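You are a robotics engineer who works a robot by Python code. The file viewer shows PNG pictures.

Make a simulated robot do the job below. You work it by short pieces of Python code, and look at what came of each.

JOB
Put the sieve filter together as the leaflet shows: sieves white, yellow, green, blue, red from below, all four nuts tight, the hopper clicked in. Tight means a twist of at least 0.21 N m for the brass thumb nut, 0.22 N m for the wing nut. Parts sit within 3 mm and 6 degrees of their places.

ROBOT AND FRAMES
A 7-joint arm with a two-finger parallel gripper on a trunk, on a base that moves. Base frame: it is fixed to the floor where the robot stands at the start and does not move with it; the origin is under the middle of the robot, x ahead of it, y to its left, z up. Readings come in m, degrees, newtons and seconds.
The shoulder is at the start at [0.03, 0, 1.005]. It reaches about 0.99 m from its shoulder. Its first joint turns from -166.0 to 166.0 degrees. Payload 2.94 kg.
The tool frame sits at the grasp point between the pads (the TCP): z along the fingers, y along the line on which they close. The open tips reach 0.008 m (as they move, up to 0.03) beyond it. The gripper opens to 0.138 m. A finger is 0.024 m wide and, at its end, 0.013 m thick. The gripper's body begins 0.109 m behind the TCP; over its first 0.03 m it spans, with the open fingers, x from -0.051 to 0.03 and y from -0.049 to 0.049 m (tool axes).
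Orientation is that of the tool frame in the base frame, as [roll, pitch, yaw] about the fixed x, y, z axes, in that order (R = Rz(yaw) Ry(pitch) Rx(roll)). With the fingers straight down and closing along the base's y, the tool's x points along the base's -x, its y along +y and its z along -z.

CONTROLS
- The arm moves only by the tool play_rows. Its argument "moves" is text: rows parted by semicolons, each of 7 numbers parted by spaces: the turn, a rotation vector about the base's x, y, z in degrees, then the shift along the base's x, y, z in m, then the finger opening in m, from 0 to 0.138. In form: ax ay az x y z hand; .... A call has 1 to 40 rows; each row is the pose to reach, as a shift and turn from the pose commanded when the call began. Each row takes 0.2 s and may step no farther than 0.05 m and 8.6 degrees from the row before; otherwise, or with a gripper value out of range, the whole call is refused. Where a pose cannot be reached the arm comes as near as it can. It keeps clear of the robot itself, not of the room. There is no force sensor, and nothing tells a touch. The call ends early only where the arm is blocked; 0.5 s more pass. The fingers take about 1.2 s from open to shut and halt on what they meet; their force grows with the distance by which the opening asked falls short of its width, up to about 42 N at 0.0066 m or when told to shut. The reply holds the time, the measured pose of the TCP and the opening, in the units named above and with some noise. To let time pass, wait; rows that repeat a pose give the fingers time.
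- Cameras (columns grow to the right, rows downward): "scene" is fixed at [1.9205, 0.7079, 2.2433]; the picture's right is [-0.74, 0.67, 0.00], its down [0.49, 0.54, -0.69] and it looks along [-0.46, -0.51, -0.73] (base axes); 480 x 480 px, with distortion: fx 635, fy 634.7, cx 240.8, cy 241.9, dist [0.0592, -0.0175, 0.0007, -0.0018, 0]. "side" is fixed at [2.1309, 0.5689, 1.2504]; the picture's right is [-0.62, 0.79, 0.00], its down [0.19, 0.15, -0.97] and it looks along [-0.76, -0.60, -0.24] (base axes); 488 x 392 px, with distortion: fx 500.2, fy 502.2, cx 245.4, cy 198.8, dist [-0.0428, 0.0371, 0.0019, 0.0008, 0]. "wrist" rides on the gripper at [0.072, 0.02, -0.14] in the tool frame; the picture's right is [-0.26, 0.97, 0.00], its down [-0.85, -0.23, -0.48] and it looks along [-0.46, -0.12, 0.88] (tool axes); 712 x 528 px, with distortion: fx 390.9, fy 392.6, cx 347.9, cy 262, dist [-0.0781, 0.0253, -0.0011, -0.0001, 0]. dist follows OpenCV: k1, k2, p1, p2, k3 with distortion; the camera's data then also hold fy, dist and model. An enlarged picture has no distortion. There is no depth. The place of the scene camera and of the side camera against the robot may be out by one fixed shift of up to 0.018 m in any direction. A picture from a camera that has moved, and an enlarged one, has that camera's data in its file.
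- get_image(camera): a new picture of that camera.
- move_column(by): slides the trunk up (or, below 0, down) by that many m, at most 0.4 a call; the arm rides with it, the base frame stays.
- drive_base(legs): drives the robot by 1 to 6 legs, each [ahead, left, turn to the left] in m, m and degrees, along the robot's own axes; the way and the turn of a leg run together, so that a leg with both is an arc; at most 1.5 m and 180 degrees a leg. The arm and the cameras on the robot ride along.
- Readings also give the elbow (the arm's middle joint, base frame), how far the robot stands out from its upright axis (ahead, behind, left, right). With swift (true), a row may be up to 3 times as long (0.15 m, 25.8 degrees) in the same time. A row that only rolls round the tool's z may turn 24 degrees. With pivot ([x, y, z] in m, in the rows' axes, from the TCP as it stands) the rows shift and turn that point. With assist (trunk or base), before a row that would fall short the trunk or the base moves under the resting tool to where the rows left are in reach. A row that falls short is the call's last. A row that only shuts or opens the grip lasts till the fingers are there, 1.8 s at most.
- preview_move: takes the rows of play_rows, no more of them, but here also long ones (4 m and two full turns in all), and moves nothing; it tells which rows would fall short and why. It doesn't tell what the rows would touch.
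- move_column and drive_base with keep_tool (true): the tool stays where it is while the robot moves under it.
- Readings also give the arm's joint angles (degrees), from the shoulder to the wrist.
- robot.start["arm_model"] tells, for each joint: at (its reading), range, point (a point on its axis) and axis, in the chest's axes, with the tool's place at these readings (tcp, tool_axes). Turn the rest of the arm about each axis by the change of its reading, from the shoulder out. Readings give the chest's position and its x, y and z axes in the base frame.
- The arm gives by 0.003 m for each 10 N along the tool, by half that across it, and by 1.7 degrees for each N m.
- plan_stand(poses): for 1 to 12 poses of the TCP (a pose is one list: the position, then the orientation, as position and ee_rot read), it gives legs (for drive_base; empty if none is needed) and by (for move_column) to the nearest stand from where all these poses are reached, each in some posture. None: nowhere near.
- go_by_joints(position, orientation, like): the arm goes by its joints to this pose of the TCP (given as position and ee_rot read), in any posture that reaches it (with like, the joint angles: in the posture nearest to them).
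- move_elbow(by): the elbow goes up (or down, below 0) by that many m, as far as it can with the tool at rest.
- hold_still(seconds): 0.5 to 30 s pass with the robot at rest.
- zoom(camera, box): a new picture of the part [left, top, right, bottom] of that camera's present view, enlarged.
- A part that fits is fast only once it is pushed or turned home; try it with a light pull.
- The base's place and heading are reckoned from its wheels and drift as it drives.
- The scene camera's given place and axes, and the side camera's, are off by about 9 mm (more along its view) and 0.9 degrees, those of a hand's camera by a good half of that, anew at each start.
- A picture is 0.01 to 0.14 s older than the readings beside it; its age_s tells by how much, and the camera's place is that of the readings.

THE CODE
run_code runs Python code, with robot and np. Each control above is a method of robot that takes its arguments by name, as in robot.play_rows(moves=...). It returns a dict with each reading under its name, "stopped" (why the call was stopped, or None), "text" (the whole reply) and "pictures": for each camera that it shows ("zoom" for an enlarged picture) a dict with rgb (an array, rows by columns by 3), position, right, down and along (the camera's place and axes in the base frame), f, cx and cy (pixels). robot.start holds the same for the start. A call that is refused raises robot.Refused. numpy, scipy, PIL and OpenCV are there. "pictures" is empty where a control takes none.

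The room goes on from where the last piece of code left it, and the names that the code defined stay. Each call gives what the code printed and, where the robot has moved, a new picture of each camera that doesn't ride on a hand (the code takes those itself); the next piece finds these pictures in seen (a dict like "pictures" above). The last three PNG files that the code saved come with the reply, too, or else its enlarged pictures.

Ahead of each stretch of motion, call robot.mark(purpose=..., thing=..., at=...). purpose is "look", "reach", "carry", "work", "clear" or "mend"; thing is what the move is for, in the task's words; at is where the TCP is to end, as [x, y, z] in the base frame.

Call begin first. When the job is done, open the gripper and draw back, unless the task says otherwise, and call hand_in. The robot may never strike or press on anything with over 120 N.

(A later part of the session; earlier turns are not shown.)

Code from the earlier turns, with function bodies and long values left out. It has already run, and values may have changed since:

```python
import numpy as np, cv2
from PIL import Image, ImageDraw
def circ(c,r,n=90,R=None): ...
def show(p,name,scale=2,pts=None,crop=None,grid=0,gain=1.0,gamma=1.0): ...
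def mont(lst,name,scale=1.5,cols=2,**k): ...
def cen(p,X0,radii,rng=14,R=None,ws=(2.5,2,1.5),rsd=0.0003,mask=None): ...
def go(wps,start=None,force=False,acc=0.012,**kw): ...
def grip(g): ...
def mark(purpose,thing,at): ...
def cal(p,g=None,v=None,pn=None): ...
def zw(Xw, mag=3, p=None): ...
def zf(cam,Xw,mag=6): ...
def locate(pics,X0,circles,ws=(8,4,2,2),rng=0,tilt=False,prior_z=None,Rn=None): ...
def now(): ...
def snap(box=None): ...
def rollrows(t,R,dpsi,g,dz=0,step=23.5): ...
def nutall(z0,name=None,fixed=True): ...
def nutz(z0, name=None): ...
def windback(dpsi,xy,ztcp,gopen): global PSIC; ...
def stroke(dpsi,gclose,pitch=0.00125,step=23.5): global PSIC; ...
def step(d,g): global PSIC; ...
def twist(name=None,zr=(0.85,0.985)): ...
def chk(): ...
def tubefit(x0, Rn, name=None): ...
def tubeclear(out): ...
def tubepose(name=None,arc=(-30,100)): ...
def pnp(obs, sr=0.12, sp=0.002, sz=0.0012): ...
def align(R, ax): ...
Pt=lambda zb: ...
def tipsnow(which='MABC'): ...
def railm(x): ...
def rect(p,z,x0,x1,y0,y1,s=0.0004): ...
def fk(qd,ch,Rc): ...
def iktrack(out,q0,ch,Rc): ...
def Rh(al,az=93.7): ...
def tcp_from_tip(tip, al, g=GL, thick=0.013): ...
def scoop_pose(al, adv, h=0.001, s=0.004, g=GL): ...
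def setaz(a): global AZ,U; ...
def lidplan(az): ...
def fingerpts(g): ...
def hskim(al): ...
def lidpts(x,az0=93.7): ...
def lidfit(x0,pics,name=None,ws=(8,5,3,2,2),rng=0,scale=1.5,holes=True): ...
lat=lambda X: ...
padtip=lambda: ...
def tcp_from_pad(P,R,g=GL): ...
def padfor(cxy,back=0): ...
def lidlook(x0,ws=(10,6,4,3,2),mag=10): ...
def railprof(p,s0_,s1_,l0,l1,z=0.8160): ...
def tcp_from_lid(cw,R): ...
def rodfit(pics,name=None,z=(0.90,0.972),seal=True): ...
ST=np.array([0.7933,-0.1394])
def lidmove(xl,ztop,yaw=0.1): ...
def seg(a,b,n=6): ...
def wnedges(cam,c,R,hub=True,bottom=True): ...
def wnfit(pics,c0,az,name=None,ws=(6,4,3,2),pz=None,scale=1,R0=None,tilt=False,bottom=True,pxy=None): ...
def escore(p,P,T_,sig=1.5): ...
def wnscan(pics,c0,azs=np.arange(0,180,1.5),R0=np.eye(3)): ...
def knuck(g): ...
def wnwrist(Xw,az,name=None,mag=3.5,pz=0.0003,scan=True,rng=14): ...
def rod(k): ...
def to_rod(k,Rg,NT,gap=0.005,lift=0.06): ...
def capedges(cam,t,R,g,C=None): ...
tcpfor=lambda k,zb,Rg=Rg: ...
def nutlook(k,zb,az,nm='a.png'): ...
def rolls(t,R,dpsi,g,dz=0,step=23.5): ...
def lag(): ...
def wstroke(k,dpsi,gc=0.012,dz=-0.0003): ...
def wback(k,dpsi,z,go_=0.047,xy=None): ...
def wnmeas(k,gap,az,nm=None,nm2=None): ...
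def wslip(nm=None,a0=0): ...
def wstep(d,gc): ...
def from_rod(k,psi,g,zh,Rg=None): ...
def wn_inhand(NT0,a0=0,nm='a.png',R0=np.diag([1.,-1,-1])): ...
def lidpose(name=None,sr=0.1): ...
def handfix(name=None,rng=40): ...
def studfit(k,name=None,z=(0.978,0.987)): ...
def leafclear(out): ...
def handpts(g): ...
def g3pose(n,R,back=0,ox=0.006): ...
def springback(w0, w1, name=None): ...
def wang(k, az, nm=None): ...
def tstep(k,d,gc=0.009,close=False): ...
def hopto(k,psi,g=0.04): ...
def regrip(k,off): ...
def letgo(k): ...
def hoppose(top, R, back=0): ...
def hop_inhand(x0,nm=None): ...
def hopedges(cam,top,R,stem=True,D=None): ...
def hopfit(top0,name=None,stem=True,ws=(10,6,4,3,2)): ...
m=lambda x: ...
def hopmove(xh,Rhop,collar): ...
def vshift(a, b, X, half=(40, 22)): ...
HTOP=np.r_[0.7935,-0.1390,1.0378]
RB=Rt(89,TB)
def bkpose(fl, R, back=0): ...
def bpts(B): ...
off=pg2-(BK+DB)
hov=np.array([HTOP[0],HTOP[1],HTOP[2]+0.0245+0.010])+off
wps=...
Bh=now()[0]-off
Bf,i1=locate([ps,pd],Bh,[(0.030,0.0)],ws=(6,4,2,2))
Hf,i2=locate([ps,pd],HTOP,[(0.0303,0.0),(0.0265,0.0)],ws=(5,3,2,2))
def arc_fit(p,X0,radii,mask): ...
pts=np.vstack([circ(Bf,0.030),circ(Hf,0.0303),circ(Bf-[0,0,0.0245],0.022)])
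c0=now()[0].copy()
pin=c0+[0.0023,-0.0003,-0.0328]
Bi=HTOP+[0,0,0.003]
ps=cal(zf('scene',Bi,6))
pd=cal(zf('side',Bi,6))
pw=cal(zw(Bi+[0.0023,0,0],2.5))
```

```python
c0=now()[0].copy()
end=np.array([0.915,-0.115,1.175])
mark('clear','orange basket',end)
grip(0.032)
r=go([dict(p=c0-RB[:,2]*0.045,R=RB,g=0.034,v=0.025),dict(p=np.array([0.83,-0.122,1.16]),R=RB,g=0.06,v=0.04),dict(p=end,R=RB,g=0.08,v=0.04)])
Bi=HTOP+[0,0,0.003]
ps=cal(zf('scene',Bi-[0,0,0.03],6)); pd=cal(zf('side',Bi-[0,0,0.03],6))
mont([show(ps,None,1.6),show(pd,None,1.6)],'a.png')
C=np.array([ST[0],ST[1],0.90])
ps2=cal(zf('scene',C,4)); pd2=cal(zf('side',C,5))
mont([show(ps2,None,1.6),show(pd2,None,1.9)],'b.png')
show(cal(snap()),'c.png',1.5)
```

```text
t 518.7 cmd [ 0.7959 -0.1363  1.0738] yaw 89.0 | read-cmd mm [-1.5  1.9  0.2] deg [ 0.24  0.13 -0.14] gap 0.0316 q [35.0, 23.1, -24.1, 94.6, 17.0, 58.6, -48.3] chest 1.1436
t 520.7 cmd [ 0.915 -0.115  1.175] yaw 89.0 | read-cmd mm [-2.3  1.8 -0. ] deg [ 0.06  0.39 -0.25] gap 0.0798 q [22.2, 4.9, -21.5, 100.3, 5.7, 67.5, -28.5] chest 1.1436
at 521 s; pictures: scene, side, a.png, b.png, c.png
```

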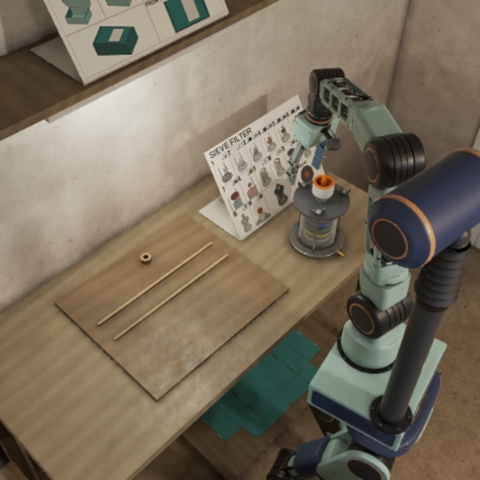

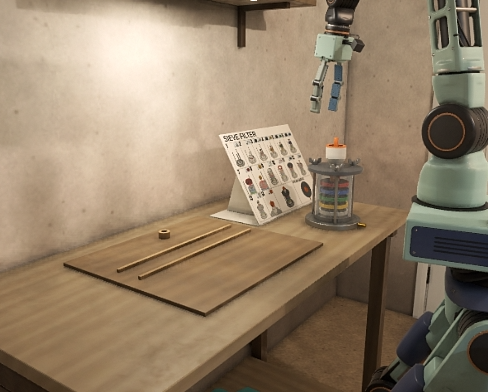

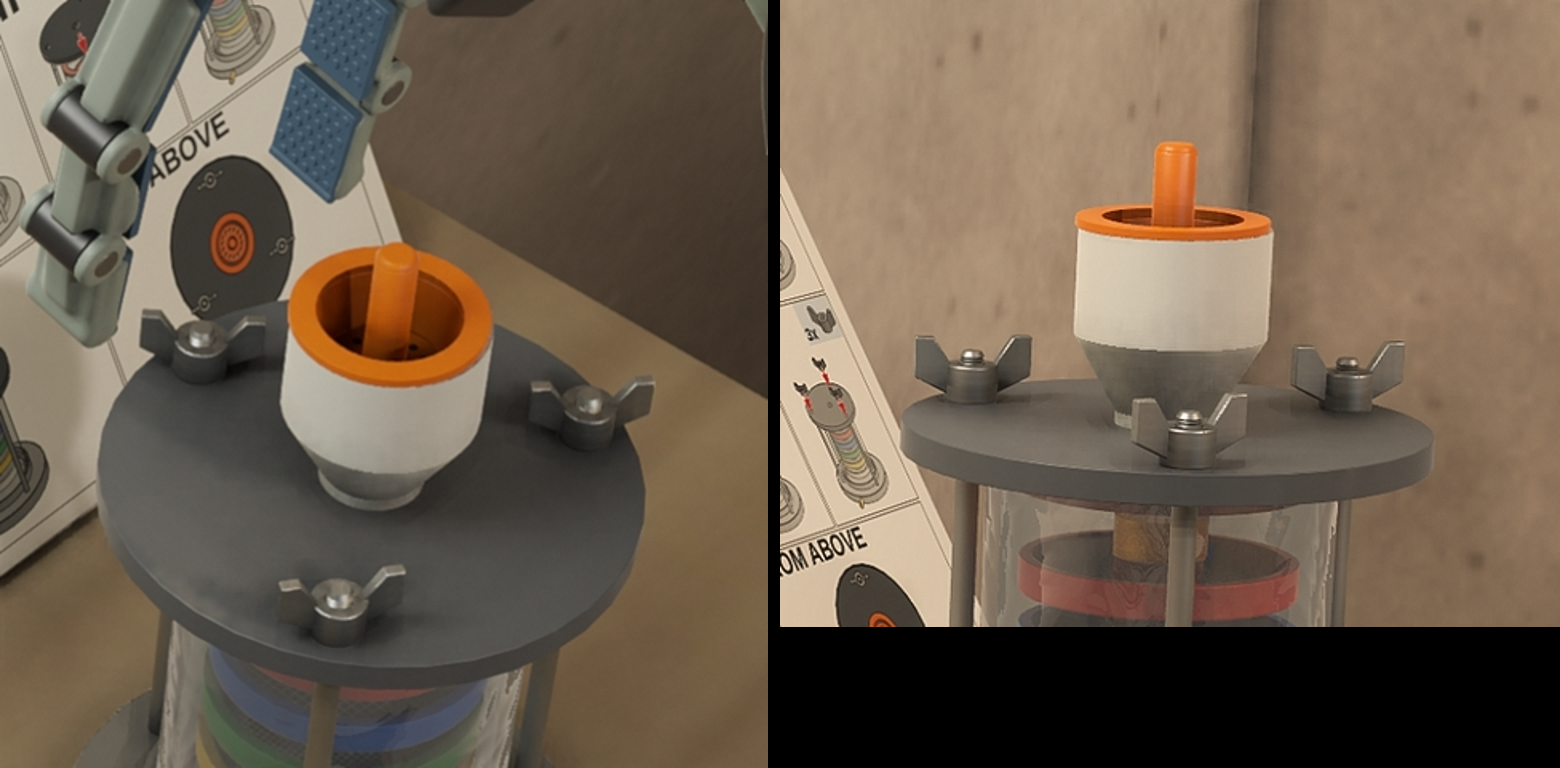

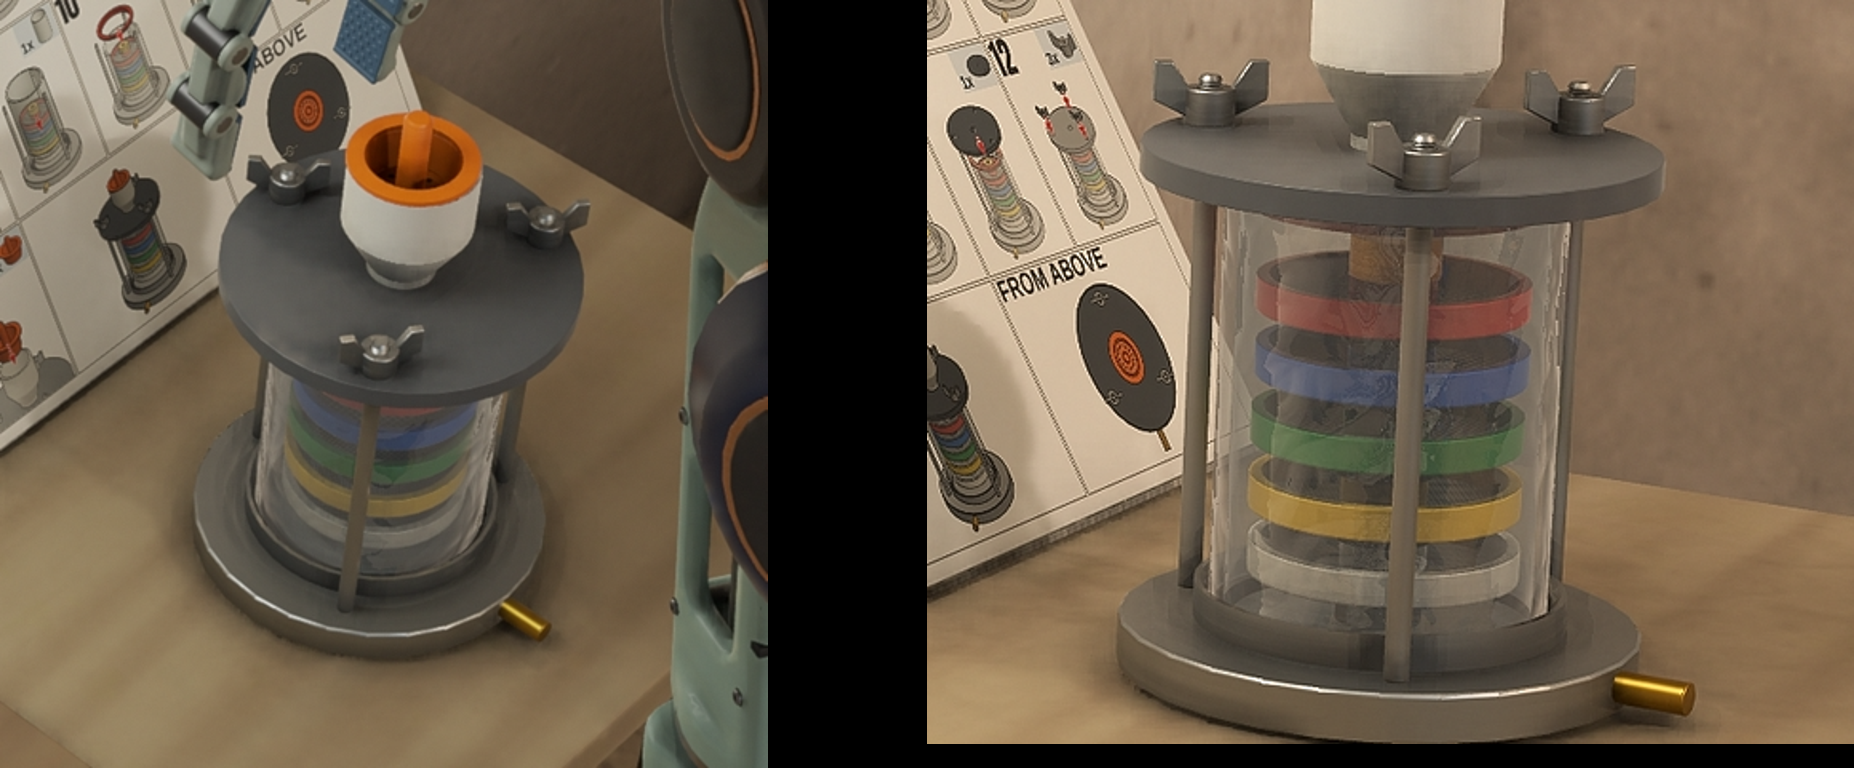

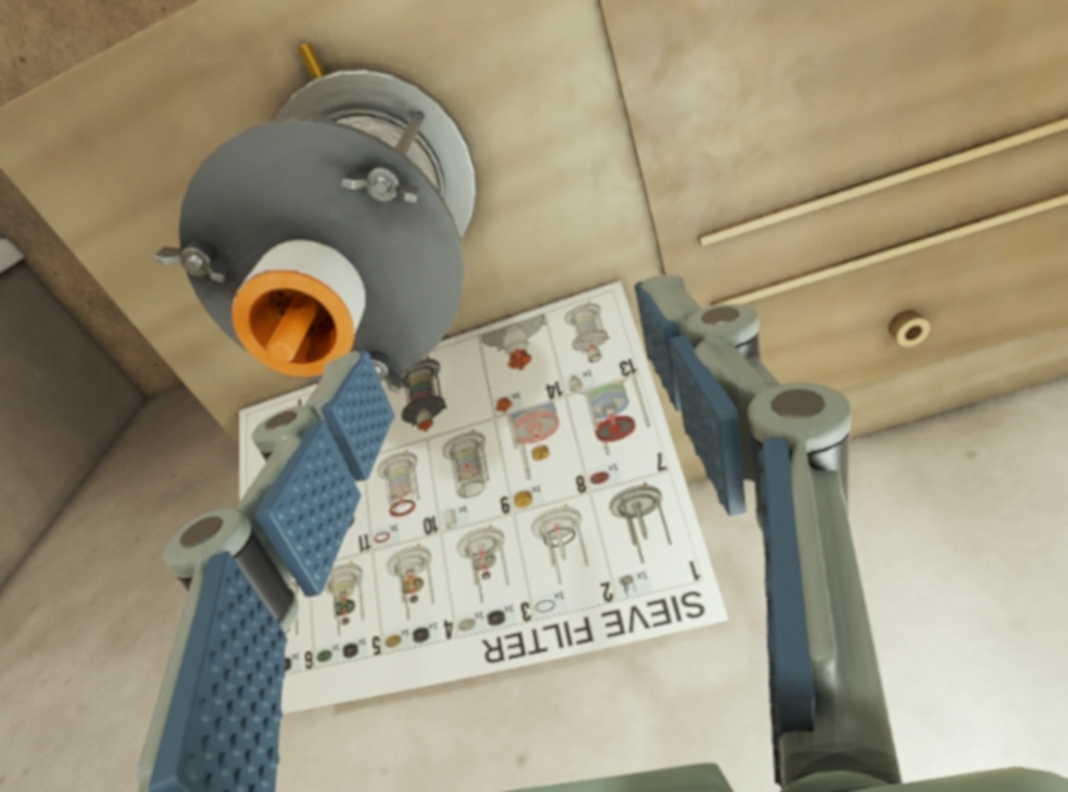

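```python
try:
    print('hopper',hopfit(HTOP,None,stem=False))
except Exception as e: print('hop',e)
ps=cal(zf('scene',Bi,6)); pd=cal(zf('side',Bi,6))
Bf,i1=locate([ps,pd],Bi,[(0.030,0.0),(0.0215,0.0)],ws=(3,2,1.5,1.5)); print('basket top',Bf,i1['n'],i1['med'],'vs hopper top',(Bf-HTOP)*1000)
def zz(box):
    r=robot.zoom(camera='wrist',box=box); return Image.fromarray(r['pictures']['zoom']['rgb']).rotate(180)
a=zz([330,290,490,440]); b=zz([180,320,350,470]); c=zz([300,180,470,340]); d=zz([190,230,350,380])
mont([a,b,c,d],'a.png')
r=robot.zoom(camera='scene',box=[195,90,335,245]); Image.fromarray(r['pictures']['zoom']['rgb']).resize((1000,1100)).save('b.png')
```

```text
hopper top [0.7934, -0.139, 1.0378] tilt [ 0.15 -0.04] tip-ST mm [0.1 0.6] collar above lid mm 0.17 263 0.80
hopper (array([ 0.7934, -0.139 ,  1.0378,  0.0026, -0.0006]), array([[ 1.    , -0.    , -0.0006],
       [-0.    ,  1.    , -0.0026],
       [ 0.0006,  0.0026,  1.    ]]), array([ 0.7934, -0.1388,  0.961 ]))
basket top [ 0.794  -0.1399  1.0405] 194 0.18669782140538652 vs hopper top [ 0.5089 -0.8614  2.6941]
at 521 s; pictures: a.png, b.png
```

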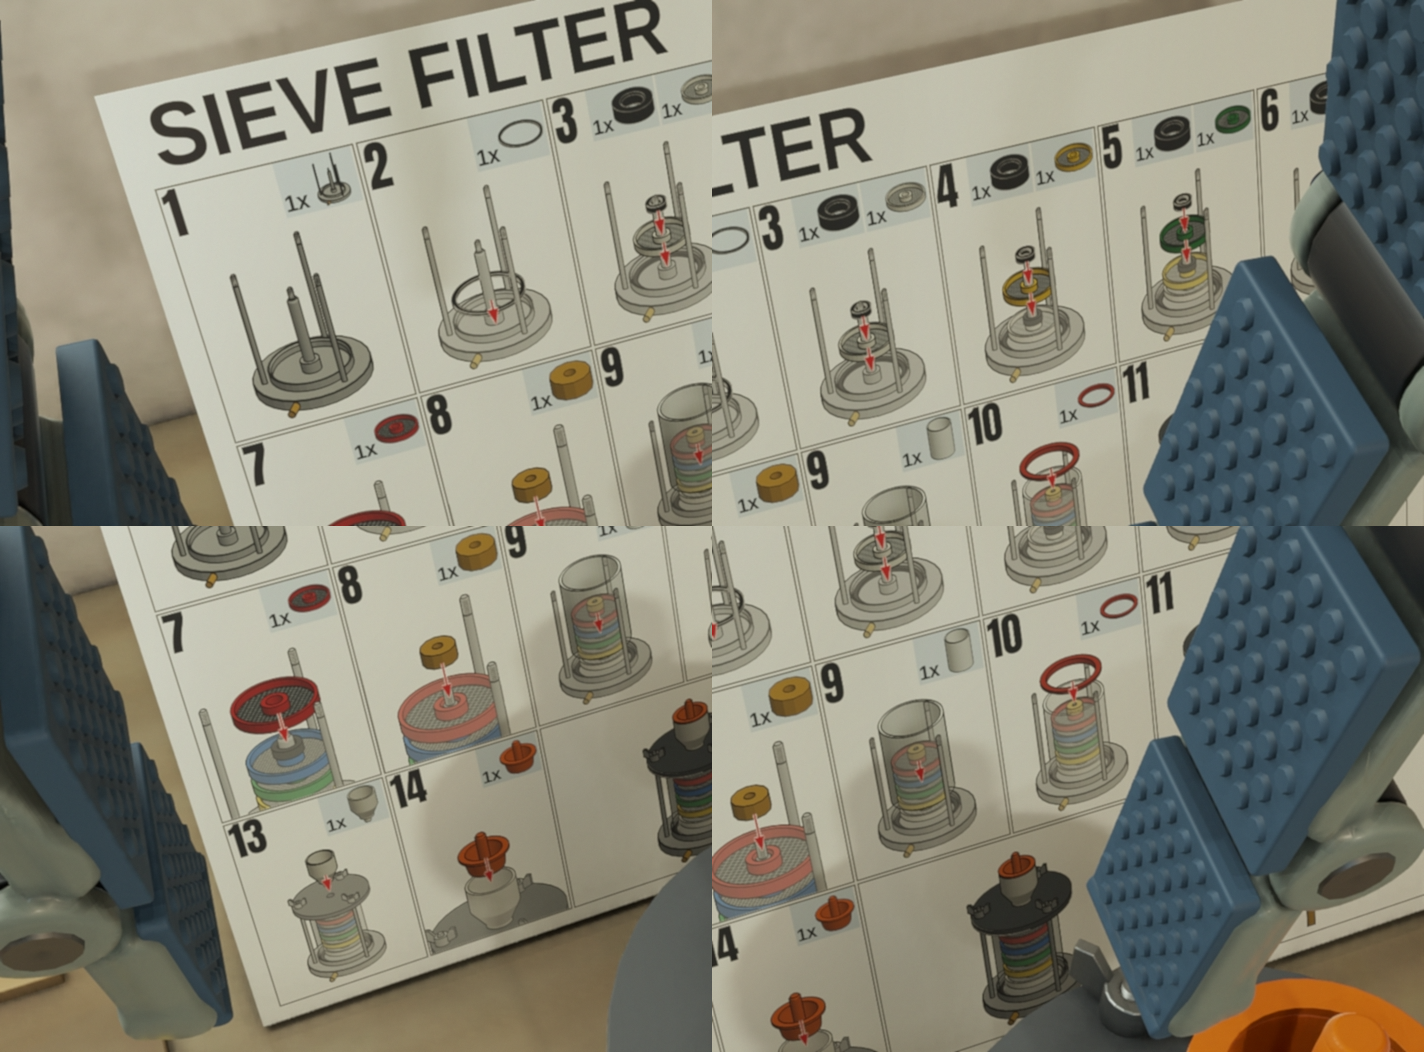

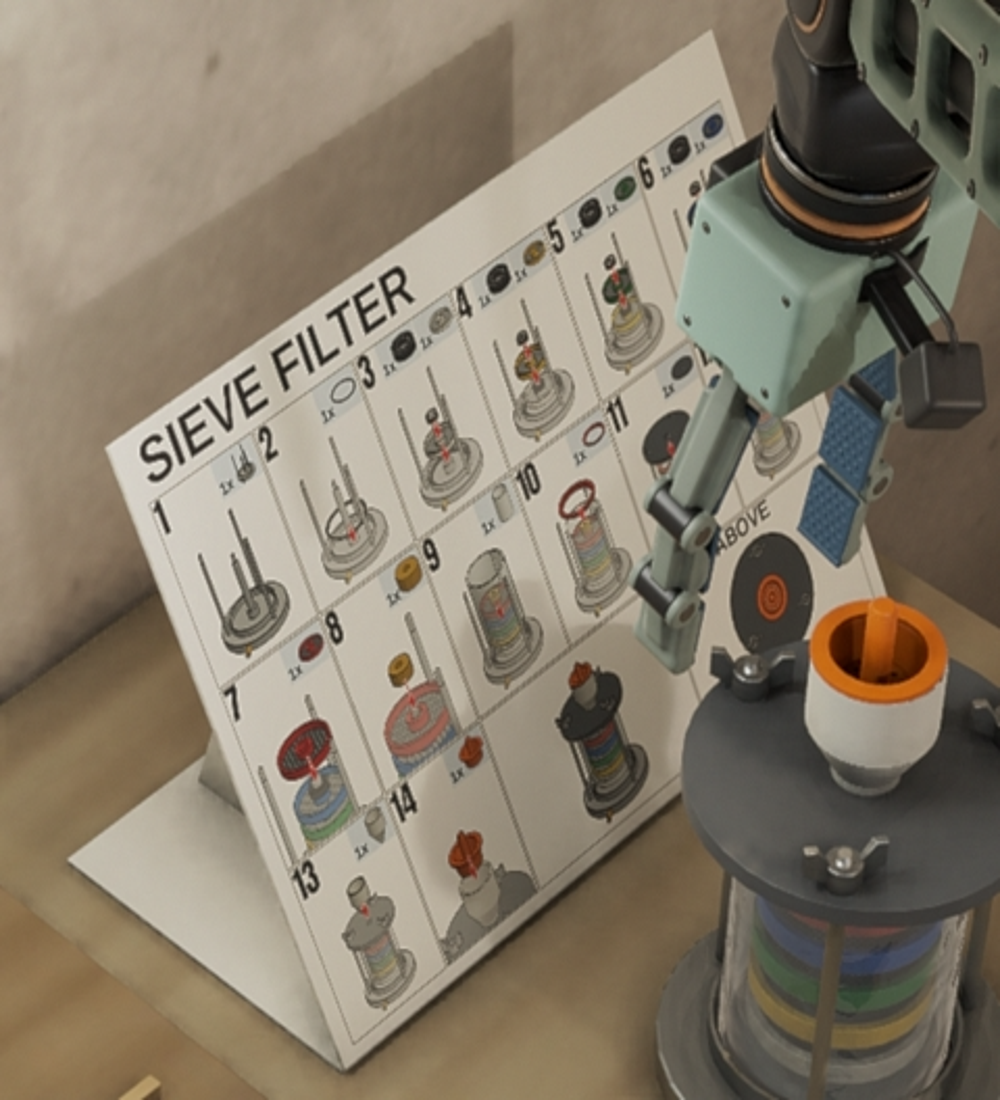

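Request:
hand_in()

```text
Handed in.
```

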